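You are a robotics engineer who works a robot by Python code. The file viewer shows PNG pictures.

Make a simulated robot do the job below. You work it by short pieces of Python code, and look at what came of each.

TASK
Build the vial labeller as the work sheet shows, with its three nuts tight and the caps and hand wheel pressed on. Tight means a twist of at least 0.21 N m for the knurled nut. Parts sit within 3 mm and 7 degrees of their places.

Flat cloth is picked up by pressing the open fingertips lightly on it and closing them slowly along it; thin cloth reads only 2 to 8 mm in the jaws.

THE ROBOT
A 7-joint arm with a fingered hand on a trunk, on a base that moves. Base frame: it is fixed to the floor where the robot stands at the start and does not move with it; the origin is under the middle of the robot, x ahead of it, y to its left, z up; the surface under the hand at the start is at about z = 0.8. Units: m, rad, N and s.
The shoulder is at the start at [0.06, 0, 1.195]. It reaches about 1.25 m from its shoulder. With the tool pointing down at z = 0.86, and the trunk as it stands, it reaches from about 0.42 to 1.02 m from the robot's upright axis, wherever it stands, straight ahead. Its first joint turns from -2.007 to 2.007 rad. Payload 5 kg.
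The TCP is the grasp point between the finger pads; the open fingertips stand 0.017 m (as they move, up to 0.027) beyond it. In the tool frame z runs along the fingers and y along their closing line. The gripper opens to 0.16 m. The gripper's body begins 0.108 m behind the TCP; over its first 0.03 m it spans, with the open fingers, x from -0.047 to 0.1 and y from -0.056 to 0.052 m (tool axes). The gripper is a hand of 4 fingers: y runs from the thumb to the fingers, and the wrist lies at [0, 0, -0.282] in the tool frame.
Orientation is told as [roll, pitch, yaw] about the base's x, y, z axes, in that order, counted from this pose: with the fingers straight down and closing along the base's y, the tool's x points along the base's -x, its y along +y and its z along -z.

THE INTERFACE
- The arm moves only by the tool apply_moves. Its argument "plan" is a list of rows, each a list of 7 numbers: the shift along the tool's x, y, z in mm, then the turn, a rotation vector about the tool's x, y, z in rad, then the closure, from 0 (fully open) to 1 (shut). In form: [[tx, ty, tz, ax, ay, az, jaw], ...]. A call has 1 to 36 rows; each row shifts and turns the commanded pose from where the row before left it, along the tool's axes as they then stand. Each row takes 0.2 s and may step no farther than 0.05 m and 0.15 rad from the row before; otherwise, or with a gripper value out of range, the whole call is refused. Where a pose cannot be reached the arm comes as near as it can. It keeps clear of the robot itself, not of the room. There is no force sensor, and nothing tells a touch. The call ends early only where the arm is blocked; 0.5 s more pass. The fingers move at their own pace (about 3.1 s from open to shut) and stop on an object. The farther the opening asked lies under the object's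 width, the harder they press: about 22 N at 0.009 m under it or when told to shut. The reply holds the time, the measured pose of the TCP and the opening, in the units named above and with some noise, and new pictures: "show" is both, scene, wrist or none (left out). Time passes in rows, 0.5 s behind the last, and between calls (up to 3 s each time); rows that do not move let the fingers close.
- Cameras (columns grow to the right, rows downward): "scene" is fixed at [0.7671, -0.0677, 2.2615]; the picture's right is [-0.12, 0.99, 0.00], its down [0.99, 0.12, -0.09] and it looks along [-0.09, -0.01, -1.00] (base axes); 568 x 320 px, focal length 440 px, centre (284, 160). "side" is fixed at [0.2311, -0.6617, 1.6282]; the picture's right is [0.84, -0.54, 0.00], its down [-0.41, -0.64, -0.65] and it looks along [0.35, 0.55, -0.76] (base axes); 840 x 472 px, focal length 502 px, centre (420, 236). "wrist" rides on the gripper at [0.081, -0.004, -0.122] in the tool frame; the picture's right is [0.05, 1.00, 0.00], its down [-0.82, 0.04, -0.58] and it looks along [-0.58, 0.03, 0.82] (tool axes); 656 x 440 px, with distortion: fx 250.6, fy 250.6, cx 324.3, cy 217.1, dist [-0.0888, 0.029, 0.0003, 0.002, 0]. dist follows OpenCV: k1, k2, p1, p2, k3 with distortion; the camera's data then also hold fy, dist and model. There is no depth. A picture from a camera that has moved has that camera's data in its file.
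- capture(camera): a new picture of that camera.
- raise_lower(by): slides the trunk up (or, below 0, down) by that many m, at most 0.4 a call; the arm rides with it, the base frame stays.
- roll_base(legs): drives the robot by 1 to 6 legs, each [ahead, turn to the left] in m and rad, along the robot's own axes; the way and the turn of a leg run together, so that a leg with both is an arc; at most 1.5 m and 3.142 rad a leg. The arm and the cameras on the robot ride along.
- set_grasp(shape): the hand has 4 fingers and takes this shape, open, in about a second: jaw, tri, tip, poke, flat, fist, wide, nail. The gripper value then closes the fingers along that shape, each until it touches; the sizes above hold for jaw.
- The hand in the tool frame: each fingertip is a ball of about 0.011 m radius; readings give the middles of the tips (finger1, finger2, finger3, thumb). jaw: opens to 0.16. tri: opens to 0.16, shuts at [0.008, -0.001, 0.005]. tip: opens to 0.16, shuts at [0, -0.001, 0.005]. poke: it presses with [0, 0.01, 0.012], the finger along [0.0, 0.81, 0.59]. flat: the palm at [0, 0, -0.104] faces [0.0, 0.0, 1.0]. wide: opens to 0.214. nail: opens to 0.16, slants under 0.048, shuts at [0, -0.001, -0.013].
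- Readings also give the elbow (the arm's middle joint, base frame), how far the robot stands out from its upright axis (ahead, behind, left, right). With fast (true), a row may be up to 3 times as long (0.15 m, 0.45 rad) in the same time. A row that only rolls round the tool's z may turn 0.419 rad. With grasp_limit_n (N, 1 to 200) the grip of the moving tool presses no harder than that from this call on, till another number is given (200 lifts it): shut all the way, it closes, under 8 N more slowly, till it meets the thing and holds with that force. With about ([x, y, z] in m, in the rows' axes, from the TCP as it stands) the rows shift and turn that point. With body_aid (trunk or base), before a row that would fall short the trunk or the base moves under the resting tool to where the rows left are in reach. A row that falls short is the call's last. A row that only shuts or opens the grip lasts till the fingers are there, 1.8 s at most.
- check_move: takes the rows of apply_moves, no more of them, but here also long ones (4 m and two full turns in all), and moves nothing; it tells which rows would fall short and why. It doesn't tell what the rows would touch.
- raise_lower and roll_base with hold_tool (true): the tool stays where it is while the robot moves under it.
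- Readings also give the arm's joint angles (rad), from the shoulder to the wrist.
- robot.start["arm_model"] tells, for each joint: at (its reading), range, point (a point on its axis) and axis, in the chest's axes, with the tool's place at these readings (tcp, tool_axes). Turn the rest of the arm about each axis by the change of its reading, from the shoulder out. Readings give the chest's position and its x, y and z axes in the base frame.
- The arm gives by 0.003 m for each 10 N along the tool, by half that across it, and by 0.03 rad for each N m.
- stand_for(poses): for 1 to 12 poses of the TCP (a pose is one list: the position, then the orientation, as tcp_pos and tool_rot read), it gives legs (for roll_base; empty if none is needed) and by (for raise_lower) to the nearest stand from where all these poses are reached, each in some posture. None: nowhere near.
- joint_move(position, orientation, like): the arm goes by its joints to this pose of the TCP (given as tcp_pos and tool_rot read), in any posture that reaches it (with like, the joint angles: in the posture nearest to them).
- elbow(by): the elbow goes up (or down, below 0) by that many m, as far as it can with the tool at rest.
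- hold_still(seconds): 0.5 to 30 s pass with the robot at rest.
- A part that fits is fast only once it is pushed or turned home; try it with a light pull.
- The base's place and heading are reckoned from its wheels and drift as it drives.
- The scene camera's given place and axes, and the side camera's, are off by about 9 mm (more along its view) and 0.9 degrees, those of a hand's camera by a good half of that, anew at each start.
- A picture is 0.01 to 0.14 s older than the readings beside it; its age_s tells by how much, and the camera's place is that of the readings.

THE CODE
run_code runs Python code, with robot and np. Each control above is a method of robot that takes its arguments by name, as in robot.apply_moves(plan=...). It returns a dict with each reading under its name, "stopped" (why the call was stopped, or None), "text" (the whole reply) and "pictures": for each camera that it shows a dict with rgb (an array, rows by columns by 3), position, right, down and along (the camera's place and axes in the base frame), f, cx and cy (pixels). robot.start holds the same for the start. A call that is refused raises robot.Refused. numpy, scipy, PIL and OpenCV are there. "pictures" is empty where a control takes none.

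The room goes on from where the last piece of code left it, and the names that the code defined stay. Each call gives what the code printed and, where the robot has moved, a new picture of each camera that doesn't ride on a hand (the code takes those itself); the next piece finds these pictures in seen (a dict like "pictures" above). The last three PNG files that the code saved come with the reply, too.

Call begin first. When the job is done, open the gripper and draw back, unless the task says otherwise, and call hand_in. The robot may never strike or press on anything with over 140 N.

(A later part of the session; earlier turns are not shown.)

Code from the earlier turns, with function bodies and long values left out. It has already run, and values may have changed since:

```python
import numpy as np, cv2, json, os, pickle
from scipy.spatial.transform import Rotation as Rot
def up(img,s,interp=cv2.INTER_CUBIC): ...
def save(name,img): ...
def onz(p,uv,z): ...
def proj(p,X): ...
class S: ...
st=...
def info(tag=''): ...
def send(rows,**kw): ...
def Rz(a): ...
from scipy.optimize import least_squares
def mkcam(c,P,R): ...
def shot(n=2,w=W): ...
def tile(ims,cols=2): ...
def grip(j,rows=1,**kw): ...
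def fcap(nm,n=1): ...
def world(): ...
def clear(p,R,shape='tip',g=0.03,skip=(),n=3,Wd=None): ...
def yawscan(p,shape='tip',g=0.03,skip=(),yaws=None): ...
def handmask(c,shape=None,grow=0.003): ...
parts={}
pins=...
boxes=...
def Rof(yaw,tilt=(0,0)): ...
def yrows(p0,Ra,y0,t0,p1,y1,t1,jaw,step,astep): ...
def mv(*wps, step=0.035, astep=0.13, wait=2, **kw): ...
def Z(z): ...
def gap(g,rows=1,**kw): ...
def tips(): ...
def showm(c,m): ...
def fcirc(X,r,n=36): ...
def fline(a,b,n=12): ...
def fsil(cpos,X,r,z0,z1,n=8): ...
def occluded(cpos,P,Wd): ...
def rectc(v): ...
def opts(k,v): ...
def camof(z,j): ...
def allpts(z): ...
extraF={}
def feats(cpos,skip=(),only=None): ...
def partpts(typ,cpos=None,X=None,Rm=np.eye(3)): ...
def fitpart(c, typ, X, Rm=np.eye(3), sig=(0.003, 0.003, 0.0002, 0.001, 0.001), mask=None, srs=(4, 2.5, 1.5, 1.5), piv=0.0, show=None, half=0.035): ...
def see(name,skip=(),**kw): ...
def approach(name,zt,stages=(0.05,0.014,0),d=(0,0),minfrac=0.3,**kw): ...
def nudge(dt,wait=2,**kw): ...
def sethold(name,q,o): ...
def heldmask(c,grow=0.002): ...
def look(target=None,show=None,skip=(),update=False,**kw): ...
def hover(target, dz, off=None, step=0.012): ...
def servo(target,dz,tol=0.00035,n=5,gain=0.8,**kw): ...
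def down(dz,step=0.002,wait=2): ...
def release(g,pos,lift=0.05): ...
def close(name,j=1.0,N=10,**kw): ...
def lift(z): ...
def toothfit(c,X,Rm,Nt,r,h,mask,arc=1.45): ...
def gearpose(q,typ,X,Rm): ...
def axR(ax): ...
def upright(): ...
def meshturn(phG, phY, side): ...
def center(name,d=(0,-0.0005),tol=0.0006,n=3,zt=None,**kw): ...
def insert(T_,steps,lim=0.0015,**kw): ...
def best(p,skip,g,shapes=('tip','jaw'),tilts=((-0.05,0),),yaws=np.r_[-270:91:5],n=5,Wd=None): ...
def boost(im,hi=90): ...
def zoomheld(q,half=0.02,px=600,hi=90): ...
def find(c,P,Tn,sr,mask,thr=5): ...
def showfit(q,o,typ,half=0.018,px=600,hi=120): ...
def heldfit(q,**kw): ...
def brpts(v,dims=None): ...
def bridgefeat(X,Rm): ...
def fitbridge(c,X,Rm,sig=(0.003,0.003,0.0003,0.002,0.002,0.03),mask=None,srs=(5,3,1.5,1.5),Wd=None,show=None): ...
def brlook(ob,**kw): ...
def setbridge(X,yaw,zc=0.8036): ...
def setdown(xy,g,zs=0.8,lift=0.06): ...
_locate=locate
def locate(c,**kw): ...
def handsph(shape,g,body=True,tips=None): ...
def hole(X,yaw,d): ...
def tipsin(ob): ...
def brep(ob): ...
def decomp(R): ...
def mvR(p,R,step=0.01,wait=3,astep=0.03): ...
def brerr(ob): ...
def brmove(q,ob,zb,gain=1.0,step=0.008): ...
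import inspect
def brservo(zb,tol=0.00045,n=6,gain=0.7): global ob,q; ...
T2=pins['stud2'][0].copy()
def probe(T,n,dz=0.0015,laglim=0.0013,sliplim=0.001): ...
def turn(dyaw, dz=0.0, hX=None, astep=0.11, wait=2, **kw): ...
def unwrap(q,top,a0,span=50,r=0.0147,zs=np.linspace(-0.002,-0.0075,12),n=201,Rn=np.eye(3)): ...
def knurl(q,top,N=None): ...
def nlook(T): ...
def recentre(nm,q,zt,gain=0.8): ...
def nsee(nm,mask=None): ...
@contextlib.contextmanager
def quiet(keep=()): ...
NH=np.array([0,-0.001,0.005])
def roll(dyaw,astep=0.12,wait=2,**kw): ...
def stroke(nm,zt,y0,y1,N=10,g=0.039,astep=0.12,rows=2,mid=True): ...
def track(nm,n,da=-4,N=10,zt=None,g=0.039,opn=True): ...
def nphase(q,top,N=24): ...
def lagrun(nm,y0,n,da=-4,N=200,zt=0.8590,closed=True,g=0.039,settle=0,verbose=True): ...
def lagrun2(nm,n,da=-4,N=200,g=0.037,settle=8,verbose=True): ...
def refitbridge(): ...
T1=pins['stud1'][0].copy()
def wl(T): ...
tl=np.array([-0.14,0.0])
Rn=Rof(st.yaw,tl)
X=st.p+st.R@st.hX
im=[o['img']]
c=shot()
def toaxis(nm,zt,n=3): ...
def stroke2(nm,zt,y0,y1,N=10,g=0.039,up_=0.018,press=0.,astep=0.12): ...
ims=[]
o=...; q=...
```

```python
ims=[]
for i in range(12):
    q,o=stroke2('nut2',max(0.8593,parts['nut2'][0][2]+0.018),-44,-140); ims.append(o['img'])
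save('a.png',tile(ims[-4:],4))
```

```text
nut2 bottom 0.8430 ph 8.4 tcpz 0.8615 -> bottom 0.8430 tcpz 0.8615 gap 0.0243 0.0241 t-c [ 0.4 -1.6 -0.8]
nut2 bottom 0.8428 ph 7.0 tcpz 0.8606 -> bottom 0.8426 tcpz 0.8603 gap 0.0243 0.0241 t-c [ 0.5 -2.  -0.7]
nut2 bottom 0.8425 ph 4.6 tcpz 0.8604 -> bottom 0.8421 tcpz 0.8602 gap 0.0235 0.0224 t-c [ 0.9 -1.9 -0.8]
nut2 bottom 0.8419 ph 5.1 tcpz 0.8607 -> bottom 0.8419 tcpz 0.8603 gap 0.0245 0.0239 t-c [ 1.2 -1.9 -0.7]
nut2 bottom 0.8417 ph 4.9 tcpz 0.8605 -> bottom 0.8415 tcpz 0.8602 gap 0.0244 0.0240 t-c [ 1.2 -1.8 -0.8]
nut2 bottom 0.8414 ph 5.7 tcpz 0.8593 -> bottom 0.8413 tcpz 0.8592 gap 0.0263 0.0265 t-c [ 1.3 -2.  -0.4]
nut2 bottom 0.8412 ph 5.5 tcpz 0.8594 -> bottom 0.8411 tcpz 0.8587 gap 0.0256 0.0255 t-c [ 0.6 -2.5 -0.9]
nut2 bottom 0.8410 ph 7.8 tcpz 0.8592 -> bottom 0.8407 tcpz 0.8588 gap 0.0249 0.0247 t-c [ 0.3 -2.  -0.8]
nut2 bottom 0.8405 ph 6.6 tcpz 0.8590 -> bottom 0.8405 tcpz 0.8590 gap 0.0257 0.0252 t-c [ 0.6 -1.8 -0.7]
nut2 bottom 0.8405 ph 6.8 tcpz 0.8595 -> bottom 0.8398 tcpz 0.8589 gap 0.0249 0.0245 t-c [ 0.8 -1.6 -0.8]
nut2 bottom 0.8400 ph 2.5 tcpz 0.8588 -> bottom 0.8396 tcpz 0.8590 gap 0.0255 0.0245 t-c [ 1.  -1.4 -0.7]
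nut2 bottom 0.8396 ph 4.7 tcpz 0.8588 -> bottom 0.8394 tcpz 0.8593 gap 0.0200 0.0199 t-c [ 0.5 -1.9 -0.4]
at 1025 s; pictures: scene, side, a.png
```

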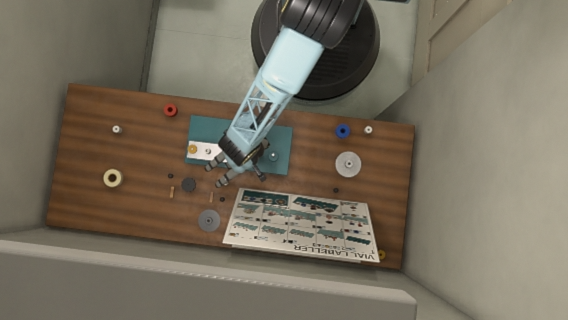

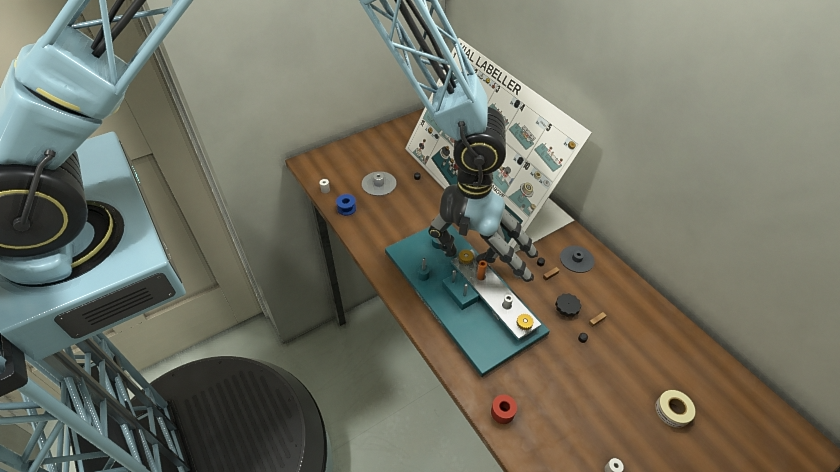

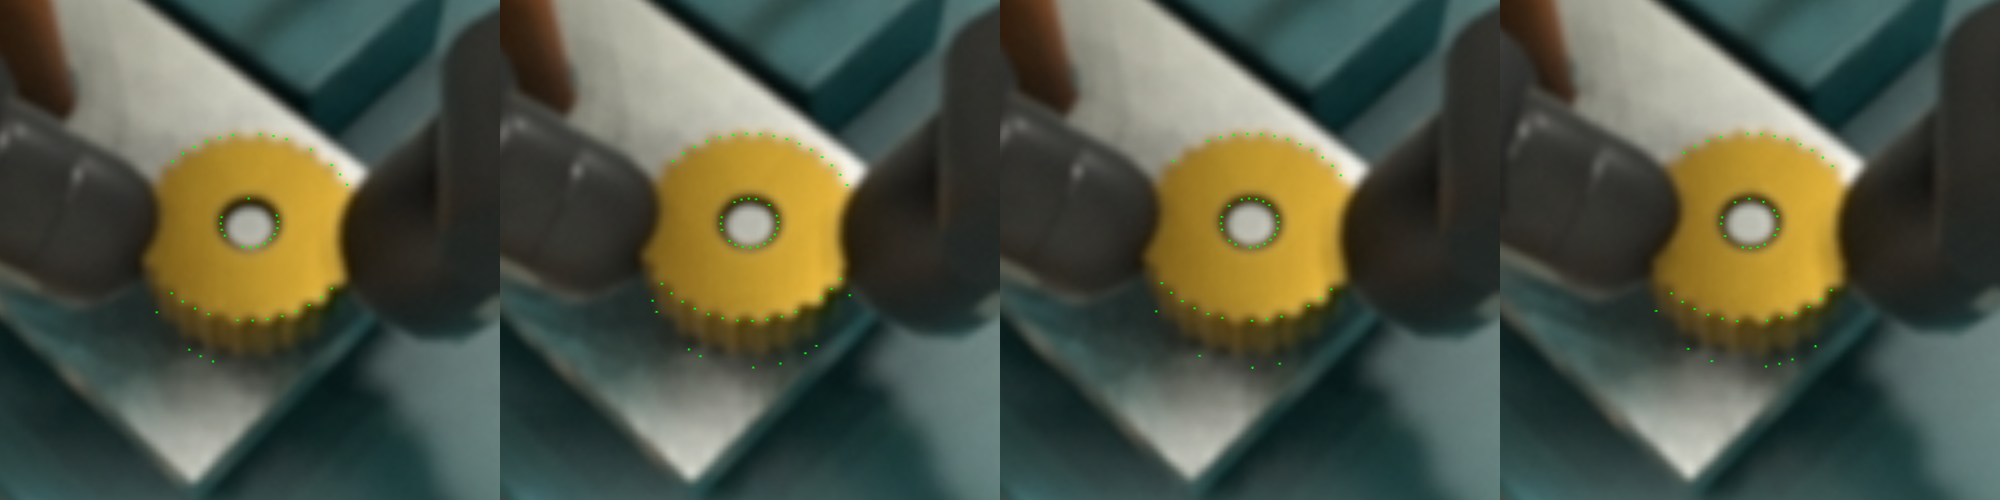

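```python
def back(nm,y0,zt,up_=0.018):
    with quiet():
        if up_: mv((st.p+[0,0,up_],None,None,0.012),(None,y0),(st.p.copy(),None,None,0.009),astep=0.14,wait=2)
        else: roll(y0-np.degrees(st.yaw),0.14)
        q,o=toaxis(nm,zt,4)
    print('at z %.4f lag %.2f nut bottom %.4f'%(q['P'][2],(q['P']-st.p)[2]*1e3,o['X'][2]),o['ph']); return q,o
q,o=stroke2('nut2',0.8582,-44,-140)
q,o=back('nut2',-44,0.8582)
L,ph,q=lagrun2('nut2',20,N=10,g=0.039)
```

```text
Traceback (most recent call last):
  File "code132", line 7, in <module>
    q,o=stroke2('nut2',0.8582,-44,-140)
        ~~~~~~~^^^^^^^^^^^^^^^^^^^^^^^^
  File "code130", line 17, in stroke2
    else: raise RuntimeError('spare fingers stay out '+str(tips()))
          ^^^^^^^^^^^^^^^^^^^^^^^^^^^^^^^^^^^^^^^^^^^^^^^^^^^^^^^^^
RuntimeError: spare fingers stay out [[29.5, 100.2, 3.1], [-0.2, 18.8, 6.3], [-29.8, 109.2, -2.3], [-0.1, -20.9, 4.1]]
at 1034 s; pictures: scene, side
```

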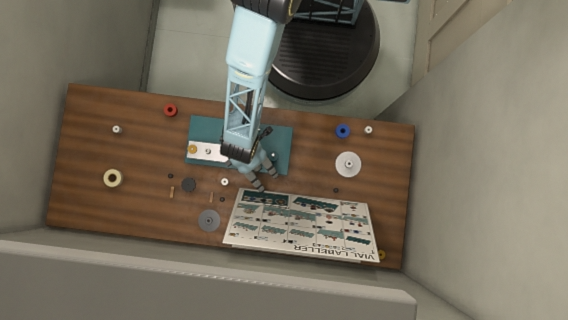

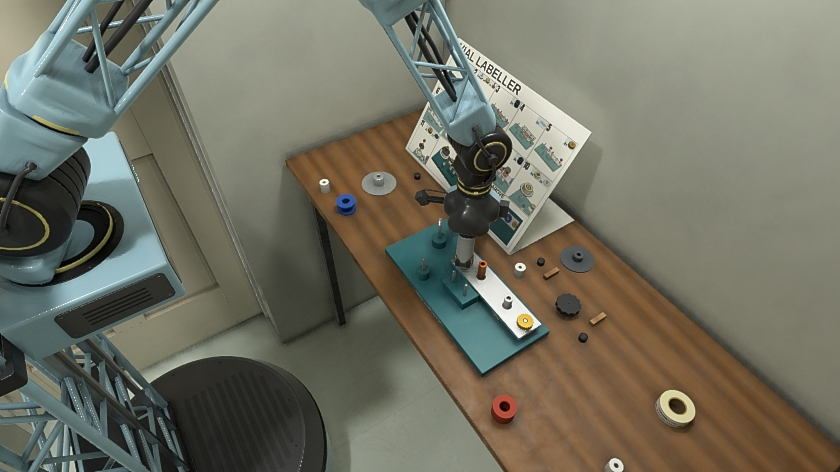

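```python
q,o=nsee('nut2'); info(); print(tips()); save('a.png',o['img']); save('b.png',up(q['rgb'],2))
```

```text
locate: n 297 med px 0.26 true-cmd mm [ 0.62 -1.46 -0.2 ] rot [ -3.3  -6.1 -24.9] vs blend [ 0.12 -0.3  -0.29] sd [0.05 0.05 0.07]
   nut2 bottom 0.8393 off [ 0.07 -0.14] frac 0.23 | tcp z 0.8586 yaw -44.0 | phase [(4.6, 187.0), (2.8, 13.0), (4.2, 47.0)] axis in tool [-0.02 -0.67]
 t=1034.4 pos [ 0.6562 -0.1887  0.8589] rpy [ 0.004 -0.006 -0.794] err mm [ 0.1 -1.5  0.1] rot err [-0.001 -0.007 -0.026] gap 0.0176
[[29.5, 100.2, 3.1], [-0.2, 18.8, 6.3], [-29.8, 109.2, -2.3], [-0.1, -20.9, 4.1]]
at 1034 s; pictures: a.png, b.png
```

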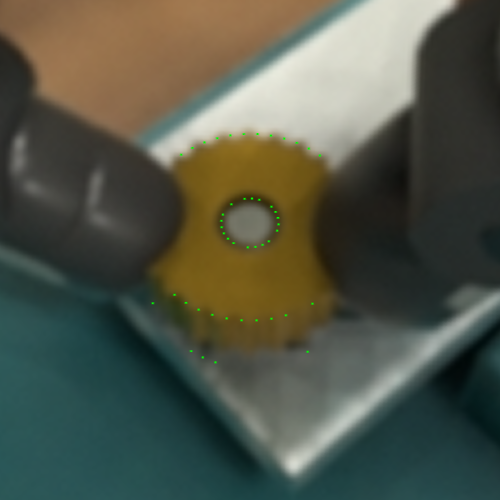

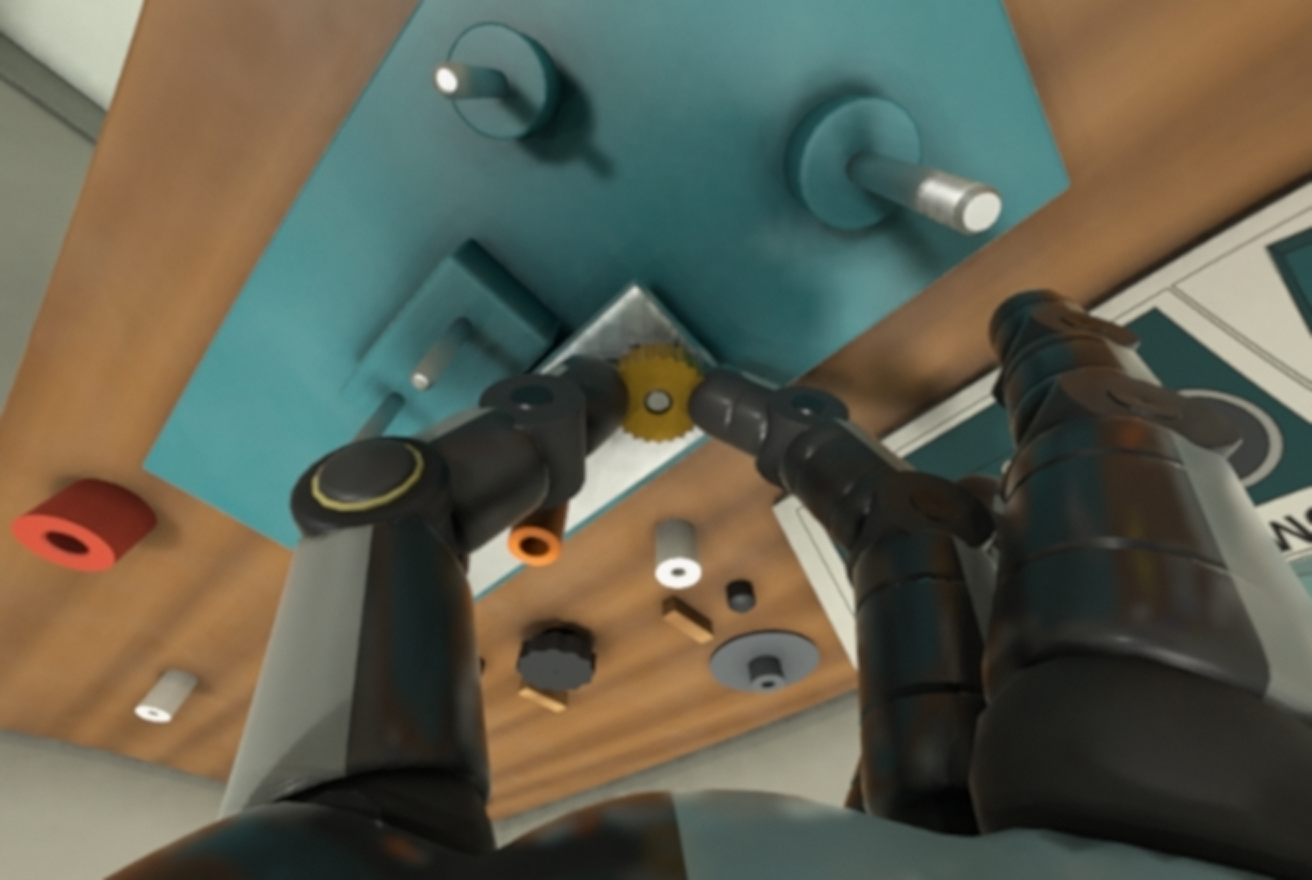

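```python
gap(0.037,2)
with quiet(): q,o=toaxis('nut2',0.8578,3)
print(q['P'],(q['P']-st.p)*1e3,o['ph'],Rot.from_matrix(q['R']@st.R.T).as_rotvec()*1e3)
grip(1.0,3,grasp_limit_n=10); print(st.r['finger_gap'],tips())
grip(1.0,6); print(st.r['finger_gap'],tips())
q,o=nsee('nut2'); save('a.png',o['img'])
```

```text
[ 0.6566 -0.1888  0.8585] [ 0.5304 -1.5085 -0.2775] [(np.float64(4.4), np.float64(190.0)), (np.float64(1.8), np.float64(14.0)), (np.float64(4.5), np.float64(75.0))] [ -4.0811  -5.1244 -25.124 ]
0.02 [[30.9, 101.9, 2.3], [0.3, 18.0, 6.4], [-29.2, 100.0, 2.3], [0.1, -23.6, 4.6]]
0.02 [[29.3, 94.5, 5.1], [0.3, 18.0, 6.4], [-29.6, 93.9, 3.8], [0.1, -23.6, 4.6]]
locate: n 287 med px 0.25 true-cmd mm [ 0.64 -1.23 -0.29] rot [ -2.9  -6.7 -25.3] vs blend [ 0.14 -0.27 -0.31] sd [0.05 0.05 0.07]
   nut2 bottom 0.8392 off [ 0.05 -0.11] frac 0.26 | tcp z 0.8585 yaw -44.0 | phase [(4.3, 163.0), (15.0, 9.0), (4.1, 49.0)] axis in tool [-0.18 -0.86]
at 1040 s; pictures: scene, side, a.png
```

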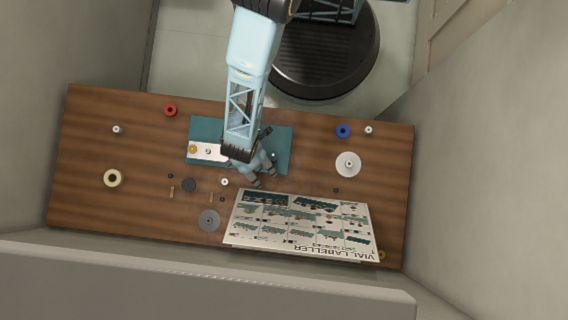

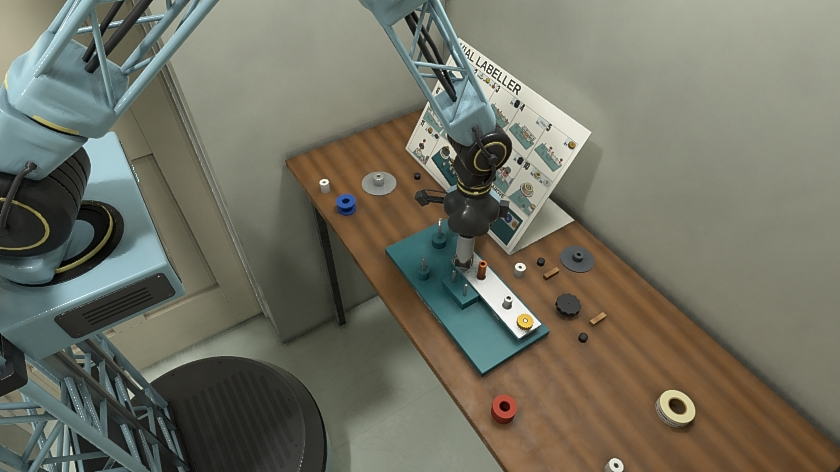

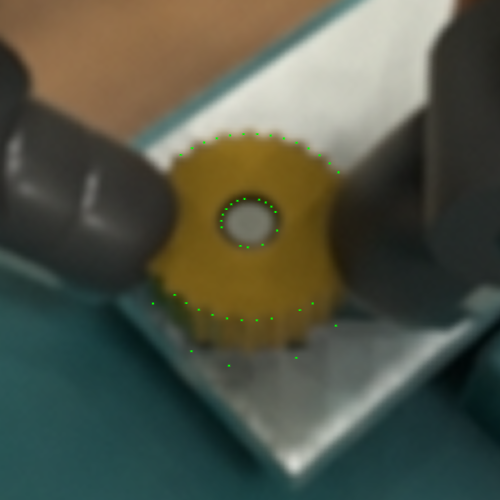

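```python
def cph(ph):
    z=sum(a*a*np.exp(2j*np.pi*p/15) for p,a in ph); return np.angle(z)/2/np.pi*15%15
def lagrun2(nm,n,da=-4,N=200,g=0.039,settle=8,closed=False,dry=False):
    L=[]
    with quiet():
        q,o=nsee(nm); ph0=cph(o['ph']); rz0=Rot.from_matrix(q['R']@st.R.T).as_rotvec()[2]*1e3
        if not closed and not dry:
            grip(1.0,3,grasp_limit_n=N)
            if settle: grip(1.0,settle)
        if nm=='nut2' and max(tips()[0][1],tips()[2][1])>111: raise RuntimeError('spare out')
        for i in range(n+2):
            if i==n+1: gap(g,1)
            elif i: roll(da,wait=2)
            q,o=nsee(nm); d=(q['P']-st.p); L.append((np.degrees(st.yaw),Rot.from_matrix(q['R']@st.R.T).as_rotvec()[2]*1e3,cph(o['ph']),*(st.R.T@d*1e3),st.r['finger_gap']*1e3,tips()[0][1],q['P'][2]))
            if 0<i<n and not dry and (st.r['finger_gap']<0.014 or abs(L[-1][3]-L[0][3])>5.5 or L[0][5]-L[-1][5]>4):
                print('!! stop early'); gap(g,1); q,o=nsee(nm); d=(q['P']-st.p); L.append((np.degrees(st.yaw),Rot.from_matrix(q['R']@st.R.T).as_rotvec()[2]*1e3,cph(o['ph']),*(st.R.T@d*1e3),st.r['finger_gap']*1e3,tips()[0][1],q['P'][2])); break
    L=np.array(L); ph=np.unwrap(np.r_[ph0,L[:,2]],period=15)-ph0
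    print('yaw',L[0,0].round(),L[-1,0].round(),'rz before %.1f'%rz0); print('rz ',np.round(L[:,1],1).tolist(),'mean %.1f'%L[2:-1,1].mean()); print('nut',np.round(ph[1:],1).tolist()); print('tx ',np.round(L[:,3],1).tolist()); print('z ',np.round(L[:,8],4).tolist()); print('gap',L[:,6].round(1).tolist())
    return L,ph,q
L,ph,q=lagrun2('nut2',23,closed=True)
```

```text
yaw -44.0 -136.0 rz before -25.4
rz  [-25.5, -20.3, -14.4, -12.3, -17.8, -20.4, -26.5, -17.7, -19.3, -22.8, -20.5, -14.2, -22.2, -23.7, -21.6, -18.1, -25.6, -18.0, -18.7, -15.3, -17.3, -13.0, -17.4, -19.9, -23.8] mean -18.9
nut [0.1, -0.6, -1.6, -2.2, -1.9, -1.1, -0.7, -0.5, -1.2, -1.6, -2.2, -4.0, -3.7, -3.5, -3.1, -2.1, -3.2, -3.2, -3.3, -4.1, -3.4, -3.4, -3.8, -4.3, -3.8]
tx  [-1.3, -1.4, -1.6, -1.2, -0.1, 1.0, -0.2, -0.3, -1.1, -1.3, -1.7, -1.3, 0.2, 0.5, -0.2, 0.1, -0.7, -0.8, -1.0, 0.3, 1.3, 1.9, 2.2, 1.3, 0.2]
z  [0.8585, 0.8585, 0.8585, 0.8585, 0.8585, 0.8585, 0.8585, 0.8586, 0.8586, 0.8588, 0.8588, 0.8589, 0.8586, 0.8588, 0.8587, 0.8586, 0.8587, 0.8587, 0.8588, 0.8588, 0.8588, 0.8588, 0.8589, 0.8589, 0.8588]
gap [20.0, 19.9, 19.9, 19.9, 19.9, 20.1, 20.0, 20.0, 20.0, 20.2, 20.3, 20.3, 20.2, 20.2, 20.3, 20.8, 20.5, 20.3, 20.8, 20.8, 20.4, 20.2, 20.2, 20.2, 38.6]
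at 1058 s; pictures: scene, side
```

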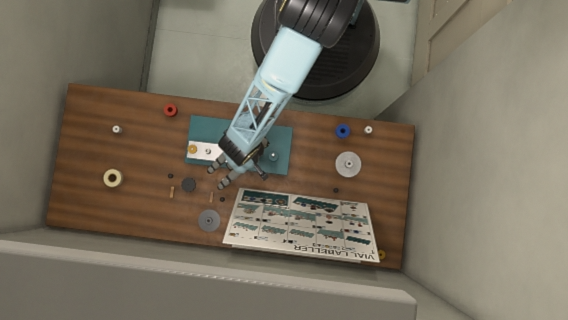

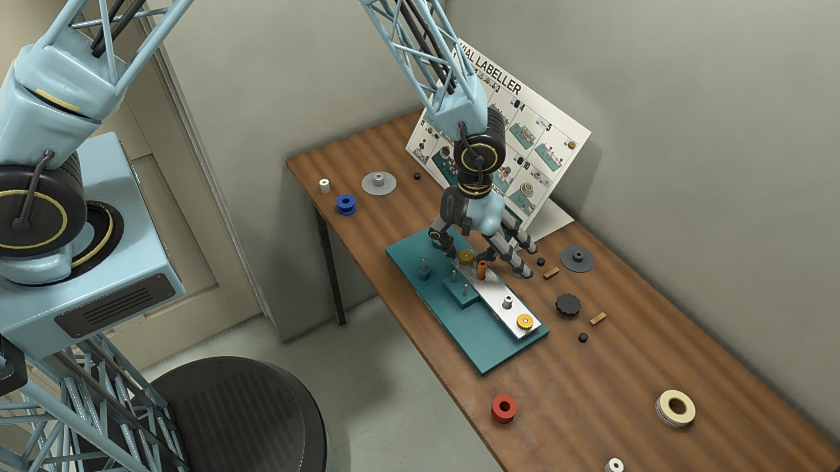

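```python
q,o=back('nut2',-44,0.8577)
L,ph,q=lagrun2('nut2',23,N=200)
```

```text
at z 0.8585 lag 0.63 nut bottom 0.8392 [(np.float64(0.7), np.float64(164.0)), (np.float64(13.9), np.float64(21.0)), (np.float64(0.8), np.float64(69.0))]
yaw -44.0 -108.0 rz before -26.4
rz  [-26.2, -21.5, -18.2, -21.6, -22.7, -18.2, -13.1, -15.4, -20.3, -20.6, -21.6, -13.1, -17.9, -18.6, -11.0, -8.7, -14.0, -23.5] mean -17.0
nut [-0.1, 0.1, -0.8, -4.7, -8.0, -12.6, -14.6, -19.8, -25.6, -28.2, -32.5, -33.9, -34.9, -35.1, -35.0, -35.8, -41.8, -42.4]
tx  [-1.3, -0.8, -0.3, -2.0, -2.1, -1.8, -1.8, -1.4, -1.2, -1.2, -1.2, -1.0, 1.4, 2.8, 3.4, 3.5, 4.5, -0.6]
z  [0.858, 0.8584, 0.8585, 0.8578, 0.8582, 0.858, 0.8582, 0.8584, 0.858, 0.858, 0.8581, 0.8581, 0.8582, 0.8582, 0.8583, 0.8582, 0.858, 0.8578]
gap [22.5, 22.6, 22.6, 22.2, 21.6, 21.6, 21.1, 21.2, 21.3, 21.2, 21.4, 21.4, 20.7, 20.4, 20.0, 20.7, 20.7, 40.4]
at 1080 s; pictures: scene, side
```

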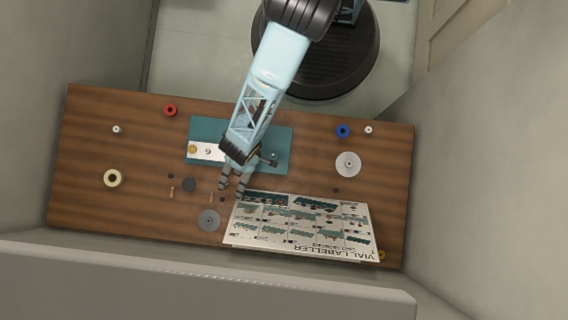

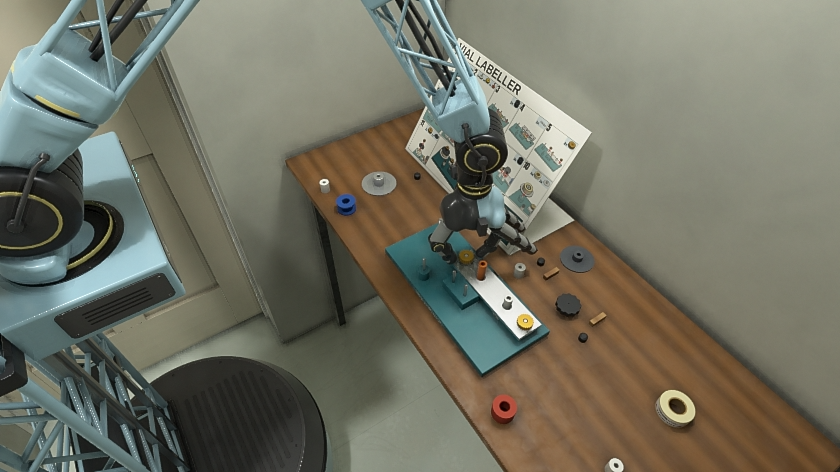

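```python
print(tips())
sc0=robot.start['pictures']['scene']['rgb']
q,o=back('nut2',-44,0.8577)
f=robot.capture(camera='scene')['pictures']['scene']['rgb']
a=cv2.cvtColor(sc0[205:262,280:385],cv2.COLOR_RGB2GRAY).astype(np.float32); b=cv2.cvtColor(f[205:262,280:385],cv2.COLOR_RGB2GRAY).astype(np.float32)
Wm=np.eye(2,3,dtype=np.float32); cc,Wm=cv2.findTransformECC(a,b,Wm,cv2.MOTION_EUCLIDEAN); print(cc,Wm)
save('a.png',up(np.vstack([sc0[175:275,210:400],f[175:275,210:400]]),5))
```

```text
[[29.2, 123.1, -13.5], [0.5, 30.0, 6.3], [-29.2, 123.8, -14.3], [0.0, -32.3, 4.7]]
at z 0.8580 lag 0.17 nut bottom 0.8393 [(np.float64(3.0), np.float64(185.0)), (np.float64(13.4), np.float64(14.0)), (np.float64(3.8), np.float64(67.0))]
0.9044220305451827 [[ 1.      0.0034 -0.0916]
 [-0.0034  1.      0.2637]]
at 1083 s; pictures: scene, side, a.png
```

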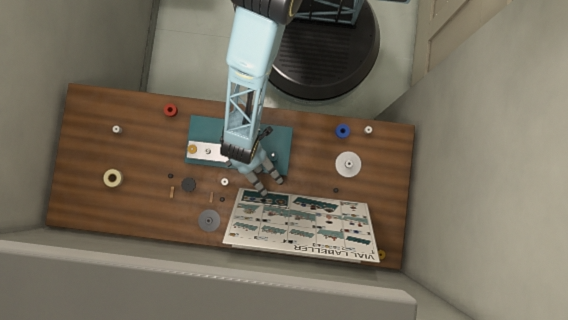

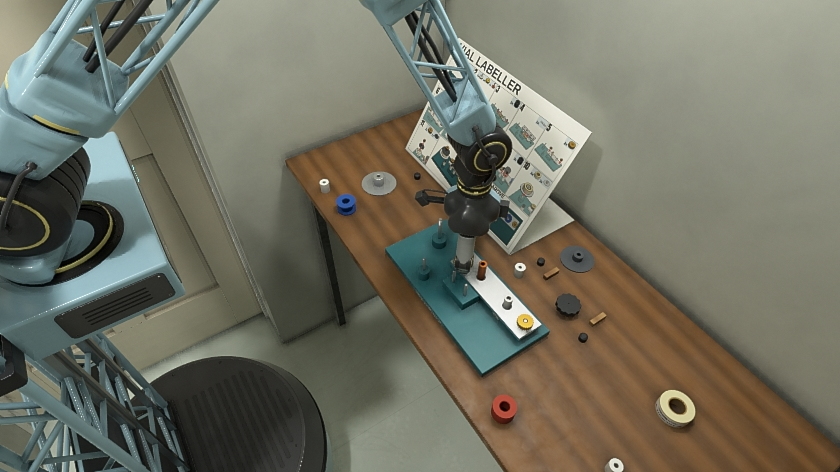

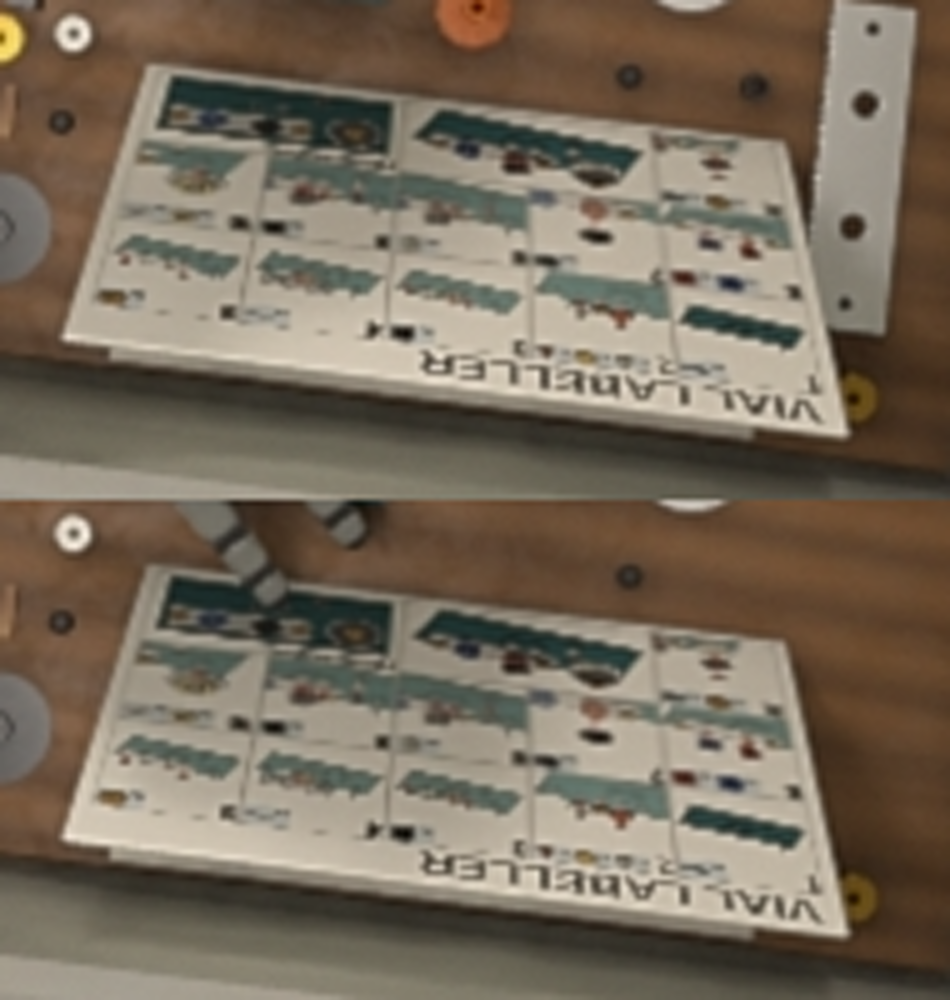

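```python
def lagrun2(nm,n,da=-4,N=200,g=0.039,settle=8,closed=False,dry=False):
    L=[]
    def rec():
        q,o=nsee(nm); d=(q['P']-st.p); L.append((np.degrees(st.yaw),Rot.from_matrix(q['R']@st.R.T).as_rotvec()[2]*1e3,cph(o['ph']),*(st.R.T@d*1e3),st.r['finger_gap']*1e3,tips()[0][1],q['P'][2])); return q
    with quiet(('!!',)):
        q,o=nsee(nm); ph0=cph(o['ph']); rz0=Rot.from_matrix(q['R']@st.R.T).as_rotvec()[2]*1e3
        if not closed and not dry:
            grip(1.0,3,grasp_limit_n=N)
            if settle: grip(1.0,settle)
        if nm=='nut2' and max(tips()[0][1],tips()[2][1])>111: raise RuntimeError('spare out')
        q=rec()
        for i in range(n):
            roll(da,wait=2); q=rec()
            if not dry and (st.r['finger_gap']<0.014 or abs(L[-1][3]-L[0][3])>7.5 or L[0][5]-L[-1][5]>4):
                print('!! stop early')
                if -122<np.degrees(st.yaw)<-58:
                    j=1-g/0.16; send([[0,0,-3,0,0,0,j]]*5)
                break
        gap(g,1); q=rec()
    L=np.array(L); ph=np.unwrap(np.r_[ph0,L[:,2]],period=15)-ph0
    print('yaw',L[0,0].round(),L[-1,0].round(),'rz before %.1f'%rz0); print('rz ',np.round(L[:,1],1).tolist(),'mean %.1f'%L[2:-1,1].mean()); print('nut',np.round(ph[1:],1).tolist()); print('tx ',np.round(L[:,3],1).tolist()); print('z ',np.round(L[:,8],4).tolist()); print('gap',L[:,6].round(1).tolist())
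    return L,ph,q
L,ph,q=lagrun2('nut2',22,N=200)
```

```text
Traceback (most recent call last):
  File "code138", line 23, in <module>
    L,ph,q=lagrun2('nut2',22,N=200)
           ~~~~~~~^^^^^^^^^^^^^^^^^
  File "code138", line 13, in lagrun2
    roll(da,wait=2); q=rec()
    ~~~~^^^^^^^^^^^
  File "code112", line 1, in roll
    def roll(dyaw,astep=0.12,wait=2,**kw): return mv((st.p,np.degrees(st.yaw)+dyaw),astep=astep,wait=wait,**kw)
                                                  ~~^^^^^^^^^^^^^^^^^^^^^^^^^^^^^^^^^^^^^^^^^^^^^^^^^^^^^^^^^^^
  File "code24", line 20, in mv
    return send(rows+[[0,0,0,0,0,0,float(st.jaw)]]*wait,**kw)
RuntimeError: stopped
at 1103 s; pictures: scene, side
```

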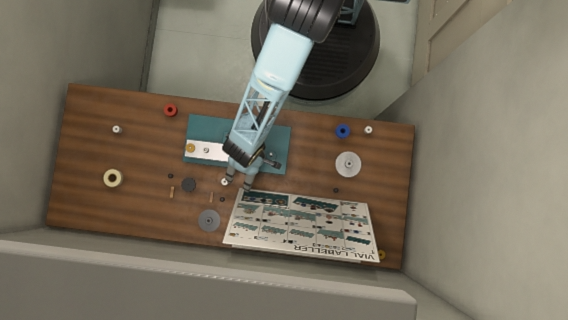

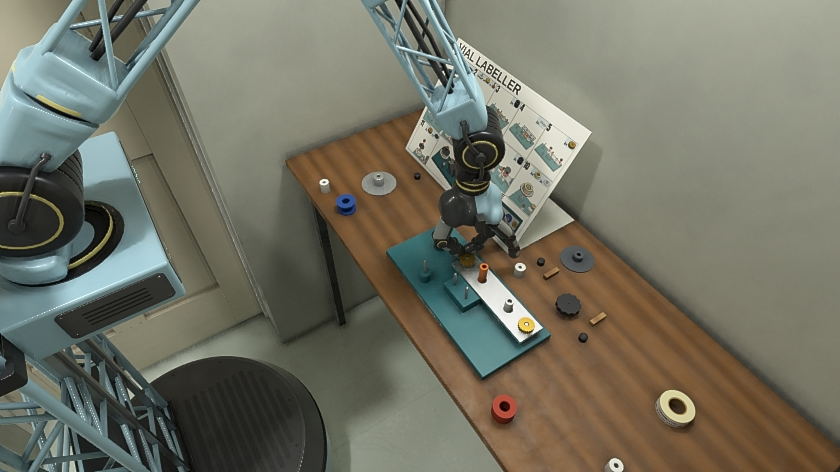

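```python
print(st.r['text']); info(); print(np.degrees(st.yaw),st.p,tips())
c=shot(); save('a.png',up(c['rgb'],2)); f=fcap('side'); save('b.png',up(f['rgb'][190:390,370:570],5))
```

```text
time_s: 1102.9
tcp_pos: [0.6611, -0.1763, 0.8553]
tool_rot: [0.006, 0.009, -1.907]
finger_gap: 0.0075
shape: tip
fingertips: [[0.0306, 0.0937, 0.0032], [-0.0005, 0.0039, 0.0022], [-0.0297, 0.0939, 0.0045], [-0.0003, -0.0112, 0.0016]]
joint angles: [0.141, 0.768, -0.188, 1.904, 0.304, 0.489, -0.213]
elbow: [0.4329, -0.0625, 1.5228]
joints allow a turn about the tool's z of: [3.84, -4.014]
trunk travel left (down, up): [-0.55, 0.44]
robot x, y, heading: [-0.0007, 0.0012, -0.004]
stands out: [0.776, 0.31, 0.35, 0.35]
chest position: [0.0004, 0.0008, 1.1954]
chest axes: [[1.0, -0.0004, -0.0001], [0.0004, 1.0, -0.0004], [0.0001, 0.0004, 1.0]]
stopped in row 3: the arm was blocked; the commanded pose is now the measured one
 t=1102.9 pos [ 0.6611 -0.1763  0.8553] rpy [ 0.006  0.009 -1.907] err mm [0. 0. 0.] rot err [0. 0. 0.] gap 0.0075
-108.00000000000001 [ 0.6611 -0.1763  0.8553] [[30.6, 93.7, 3.2], [-0.5, 3.9, 2.2], [-29.7, 93.9, 4.5], [-0.3, -11.2, 1.6]]
at 1103 s; pictures: a.png, b.png
```

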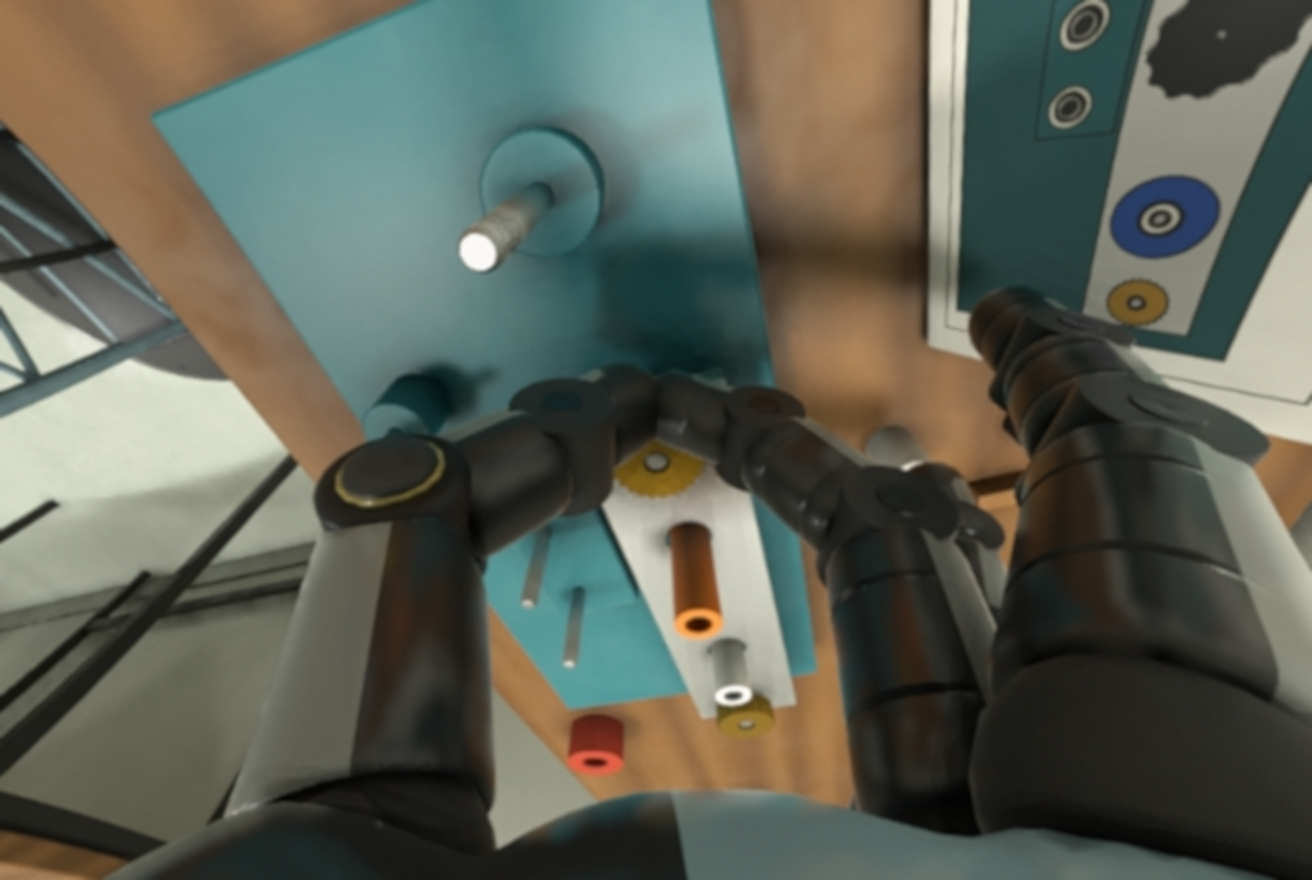

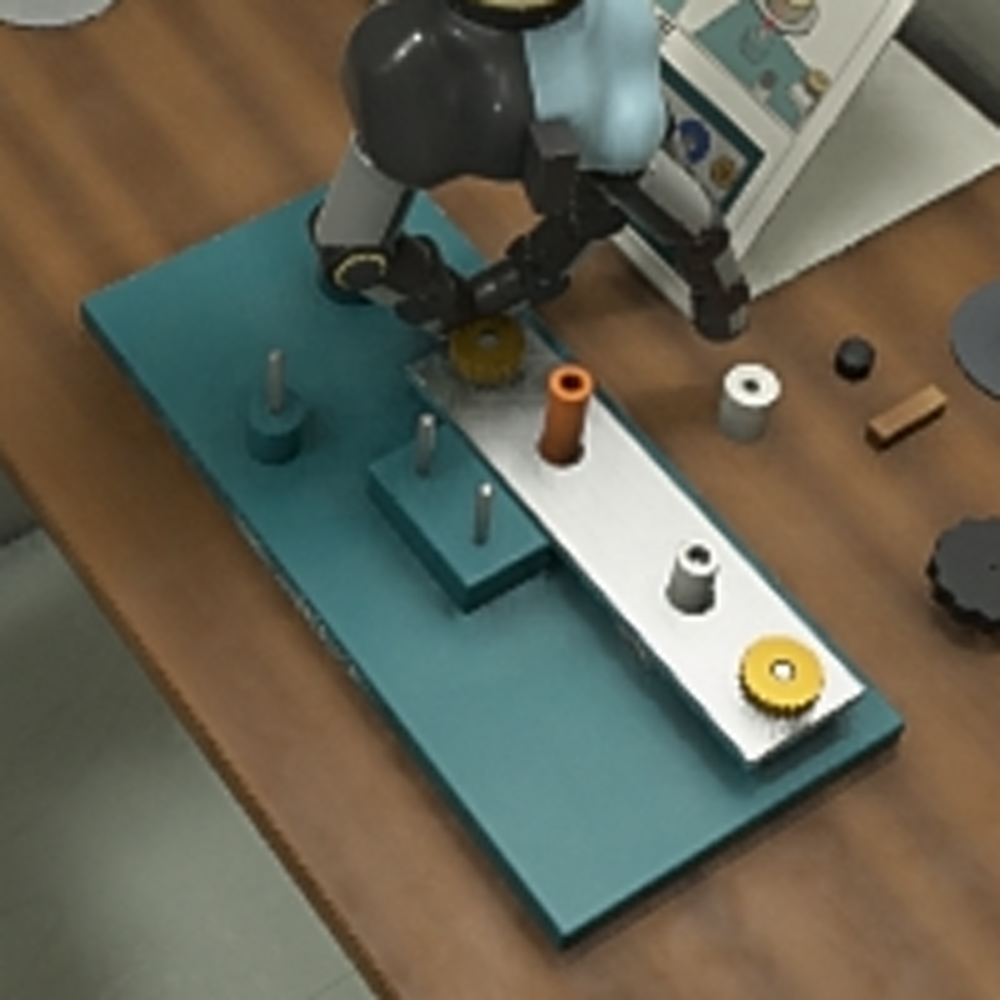

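```python
print(st.tilt, Rot.from_matrix(st.R@Rof(st.yaw,st.tilt).T).as_rotvec())
mv((st.p+[0,0.002,0.006],None,None,0.003),(Z(0.90),None,None,0.012),(Z(0.95),None,None,0.03),wait=2); gap(0.04,2); info()
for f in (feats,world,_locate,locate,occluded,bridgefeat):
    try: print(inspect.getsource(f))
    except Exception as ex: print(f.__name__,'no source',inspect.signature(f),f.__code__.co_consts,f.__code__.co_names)
print({k:[np.round(x,4).tolist() for x in v] for k,v in boxes.items()}); print(extraF.keys())
```

```text
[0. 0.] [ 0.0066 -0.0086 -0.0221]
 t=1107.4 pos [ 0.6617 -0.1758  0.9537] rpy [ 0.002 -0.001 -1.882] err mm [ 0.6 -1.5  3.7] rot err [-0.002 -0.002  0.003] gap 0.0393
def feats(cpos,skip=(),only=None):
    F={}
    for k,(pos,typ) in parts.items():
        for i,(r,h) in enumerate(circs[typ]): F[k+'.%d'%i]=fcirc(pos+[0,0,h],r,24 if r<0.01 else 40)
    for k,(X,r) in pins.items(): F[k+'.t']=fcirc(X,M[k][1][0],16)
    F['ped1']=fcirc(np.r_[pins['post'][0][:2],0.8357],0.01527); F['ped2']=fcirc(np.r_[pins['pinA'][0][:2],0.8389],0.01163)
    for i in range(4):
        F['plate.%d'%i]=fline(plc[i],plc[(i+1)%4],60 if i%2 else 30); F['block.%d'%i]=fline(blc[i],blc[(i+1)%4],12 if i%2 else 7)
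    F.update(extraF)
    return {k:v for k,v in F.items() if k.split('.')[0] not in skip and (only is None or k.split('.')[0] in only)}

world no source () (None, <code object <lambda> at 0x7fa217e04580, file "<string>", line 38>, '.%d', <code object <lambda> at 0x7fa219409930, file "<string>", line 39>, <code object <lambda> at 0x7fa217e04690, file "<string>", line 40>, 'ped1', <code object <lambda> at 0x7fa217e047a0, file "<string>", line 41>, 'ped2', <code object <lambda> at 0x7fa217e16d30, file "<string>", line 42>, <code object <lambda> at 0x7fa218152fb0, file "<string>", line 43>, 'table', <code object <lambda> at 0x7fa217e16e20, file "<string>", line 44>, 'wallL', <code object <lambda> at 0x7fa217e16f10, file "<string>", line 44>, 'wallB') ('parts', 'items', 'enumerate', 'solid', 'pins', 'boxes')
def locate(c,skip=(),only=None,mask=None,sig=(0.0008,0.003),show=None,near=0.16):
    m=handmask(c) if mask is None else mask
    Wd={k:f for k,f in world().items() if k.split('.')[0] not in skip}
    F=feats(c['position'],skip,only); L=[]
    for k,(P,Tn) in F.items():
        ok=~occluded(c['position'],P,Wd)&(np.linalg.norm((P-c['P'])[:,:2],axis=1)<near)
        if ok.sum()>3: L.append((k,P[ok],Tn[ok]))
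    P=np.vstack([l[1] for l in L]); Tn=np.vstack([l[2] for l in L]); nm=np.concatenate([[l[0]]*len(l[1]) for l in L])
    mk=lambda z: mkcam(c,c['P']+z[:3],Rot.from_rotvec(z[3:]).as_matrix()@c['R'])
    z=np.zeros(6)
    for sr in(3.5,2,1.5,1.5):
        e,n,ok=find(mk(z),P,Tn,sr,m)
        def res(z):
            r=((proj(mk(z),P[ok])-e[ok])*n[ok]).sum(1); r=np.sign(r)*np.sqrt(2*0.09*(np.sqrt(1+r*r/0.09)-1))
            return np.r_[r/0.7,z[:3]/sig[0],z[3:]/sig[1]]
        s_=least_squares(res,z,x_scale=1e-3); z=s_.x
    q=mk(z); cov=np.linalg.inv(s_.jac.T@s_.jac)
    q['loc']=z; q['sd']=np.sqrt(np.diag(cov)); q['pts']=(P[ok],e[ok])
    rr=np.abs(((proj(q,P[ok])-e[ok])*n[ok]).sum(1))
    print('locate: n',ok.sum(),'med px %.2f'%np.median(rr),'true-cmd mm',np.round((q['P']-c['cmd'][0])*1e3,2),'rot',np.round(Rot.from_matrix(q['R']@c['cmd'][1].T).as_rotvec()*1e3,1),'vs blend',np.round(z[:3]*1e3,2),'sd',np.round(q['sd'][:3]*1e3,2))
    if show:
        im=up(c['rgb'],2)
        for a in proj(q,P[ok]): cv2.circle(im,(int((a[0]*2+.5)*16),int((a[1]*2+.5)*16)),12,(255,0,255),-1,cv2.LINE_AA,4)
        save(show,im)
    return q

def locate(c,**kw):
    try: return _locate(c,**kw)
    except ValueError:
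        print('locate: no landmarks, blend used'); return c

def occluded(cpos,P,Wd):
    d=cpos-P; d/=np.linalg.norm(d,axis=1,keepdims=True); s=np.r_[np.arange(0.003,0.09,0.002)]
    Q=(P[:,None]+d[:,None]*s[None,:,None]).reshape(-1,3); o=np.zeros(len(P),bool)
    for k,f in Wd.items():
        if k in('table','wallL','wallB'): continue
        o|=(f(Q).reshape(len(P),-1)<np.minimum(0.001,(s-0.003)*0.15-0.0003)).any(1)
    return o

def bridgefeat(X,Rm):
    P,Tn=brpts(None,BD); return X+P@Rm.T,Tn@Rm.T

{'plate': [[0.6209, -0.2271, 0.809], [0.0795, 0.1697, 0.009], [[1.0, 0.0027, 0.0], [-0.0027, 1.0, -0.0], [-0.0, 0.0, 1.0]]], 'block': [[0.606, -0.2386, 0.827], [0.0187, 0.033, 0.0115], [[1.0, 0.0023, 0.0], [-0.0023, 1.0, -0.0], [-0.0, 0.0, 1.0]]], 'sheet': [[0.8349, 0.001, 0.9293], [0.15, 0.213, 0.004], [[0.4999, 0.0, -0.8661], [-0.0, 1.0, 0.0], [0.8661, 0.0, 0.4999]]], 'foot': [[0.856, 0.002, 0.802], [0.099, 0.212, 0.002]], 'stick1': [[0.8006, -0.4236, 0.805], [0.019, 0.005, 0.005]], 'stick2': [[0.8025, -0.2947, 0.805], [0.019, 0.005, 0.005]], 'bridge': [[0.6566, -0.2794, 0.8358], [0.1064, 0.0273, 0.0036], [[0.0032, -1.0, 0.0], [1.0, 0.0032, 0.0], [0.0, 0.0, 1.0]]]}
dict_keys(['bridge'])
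at 1107 s; pictures: scene, side
```

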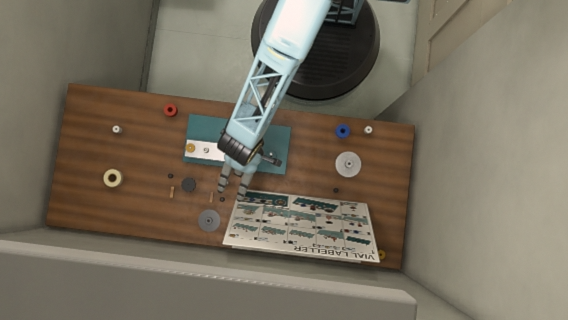

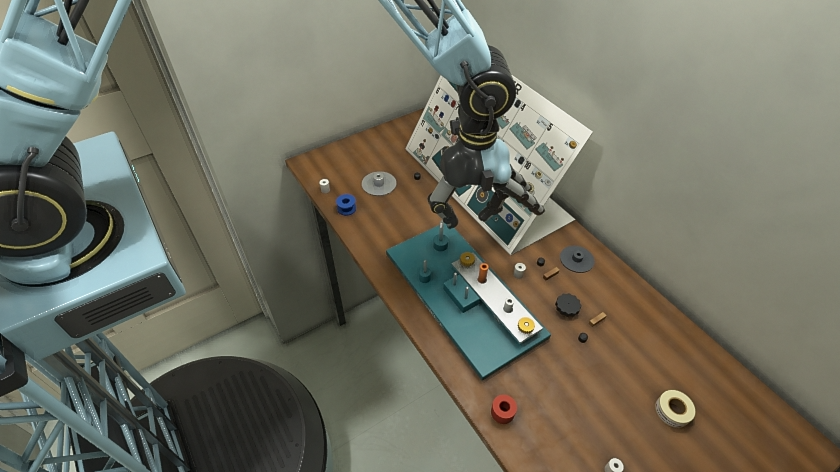

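```python
ONP={'gearY','gearW','gearO','sp1','sp2','nut1','nut2'}   # parts riding on the base plate
PL=lambda k:k.split('.')[0] in ONP|set(pins)|{'ped1','ped2','plate','block','bridge'}
st.p=st.p+np.array([0.001,0,0.0035])
cs=[shot()]
mv((np.array([0.69,-0.27,0.95]),-180,(0,0)),wait=3); cs.append(shot()); info()
mv((np.array([0.62,-0.40,0.95]),-250,(0,0)),wait=3); cs.append(shot()); info()
mv((np.array([0.69,-0.30,0.95]),-60,(0,0)),wait=3); cs.append(shot()); info()
def PT(P,w,c0=np.array([0.62,-0.227,0])): return (P-c0)@Rz(w[2]).T+c0+[w[0],w[1],0]
def remap(cs,w0=np.zeros(3),srs=(5,3,2,1.5,1.5),sig=(0.0015,0.004),show=True):
    Wd=world(); D=[]
    for c in cs:
        F=feats(c['position']); L=[]
        for k,(P,Tn) in F.items():
            ok=~occluded(c['position'],P,Wd)&(np.linalg.norm((P-c['P'])[:,:2],axis=1)<0.26)
            if ok.sum()>3: L.append((P[ok],Tn[ok],np.full(ok.sum(),PL(k))))
        D.append([np.concatenate([l[i] for l in L]) for i in range(3)]+[handmask(c)])
    z=np.r_[w0,np.zeros(6*len(cs))]
    mk=lambda i,z: mkcam(cs[i],cs[i]['P']+z[3+6*i:6+6*i],Rot.from_rotvec(z[6+6*i:9+6*i]).as_matrix()@cs[i]['R'])
    PP=lambda i,z: np.where(D[i][2][:,None],PT(D[i][0],z[:3]),D[i][0])
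    for sr in srs:
        E=[find(mk(i,z),PP(i,z),D[i][1],sr,D[i][3]) for i in range(len(cs))]
        def res(z,raw=False):
            out=[]
            for i,(e,n,ok) in enumerate(E):
                r=((proj(mk(i,z),PP(i,z)[ok])-e[ok])*n[ok]).sum(1)
                if raw: out.append((r,D[i][2][ok])); continue
                r=np.sign(r)*np.sqrt(2*0.09*(np.sqrt(1+r*r/0.09)-1)); out+=[r/0.7,z[3+6*i:6+6*i]/sig[0],z[6+6*i:9+6*i]/sig[1]]
            return out if raw else np.concatenate(out)
        z=least_squares(res,z,x_scale=1e-3).x
    print('plate move',np.round(z[:3]*1e3,2),[(int(p.sum()),round(np.median(np.abs(r[p])),2) if p.any() else 0,int((~p).sum()),round(np.median(np.abs(r[~p])),2) if (~p).any() else 0) for r,p in res(z,True)])
    ims=[]
    for i,c in enumerate(cs):
        qq=mk(i,z); print('  true-cmd',np.round((qq['P']-c['cmd'][0])*1e3,2),np.round(Rot.from_matrix(qq['R']@c['cmd'][1].T).as_rotvec()*1e3,1),'true-meas',np.round((qq['P']-c['meas'][0])*1e3,2))
        im=up(c['rgb'],1.5) if False else cv2.resize(c['rgb'],None,fx=1.5,fy=1.5,interpolation=cv2.INTER_CUBIC)
        for a in proj(qq,PP(i,z)[E[i][2]]): cv2.circle(im,(int((a[0]*1.5+.25)*16),int((a[1]*1.5+.25)*16)),12,(255,0,255),-1,cv2.LINE_AA,4)
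        ims.append(im)
    if show: save('a.png',tile(ims,2))
    return z
f=fcap('side')
print('side cam nuts',onz(f,np.array([526.2,323.8]),0.8537),onz(f,np.array([467.6,257.6]),0.8537),T2,T1)
```

```text
t=1110.1 pos [ 0.6896 -0.2697  0.9497] rpy [-0.004  0.002 -3.139] err mm [-0.4  0.3 -0.3] rot err [ 0.004 -0.002  0.003] gap 0.0396
 t=1112.9 pos [ 0.6186 -0.4026  0.9505] rpy [-0.007 -0.003  1.92 ] err mm [-1.4 -2.6  0.5] rot err [ 0.005 -0.006  0.   ] gap 0.0396
 t=1118.8 pos [ 0.6908 -0.3019  0.9492] rpy [ 0.007 -0.001 -1.042] err mm [ 0.8 -1.9 -0.8] rot err [ 0.003 -0.007  0.005] gap 0.0396
side cam nuts [ 0.6532 -0.3763  0.8537] [ 0.6554 -0.1962  0.8537] [ 0.6557 -0.3693  0.8537] [ 0.6563 -0.1892  0.8537]
at 1119 s; pictures: scene, side
```

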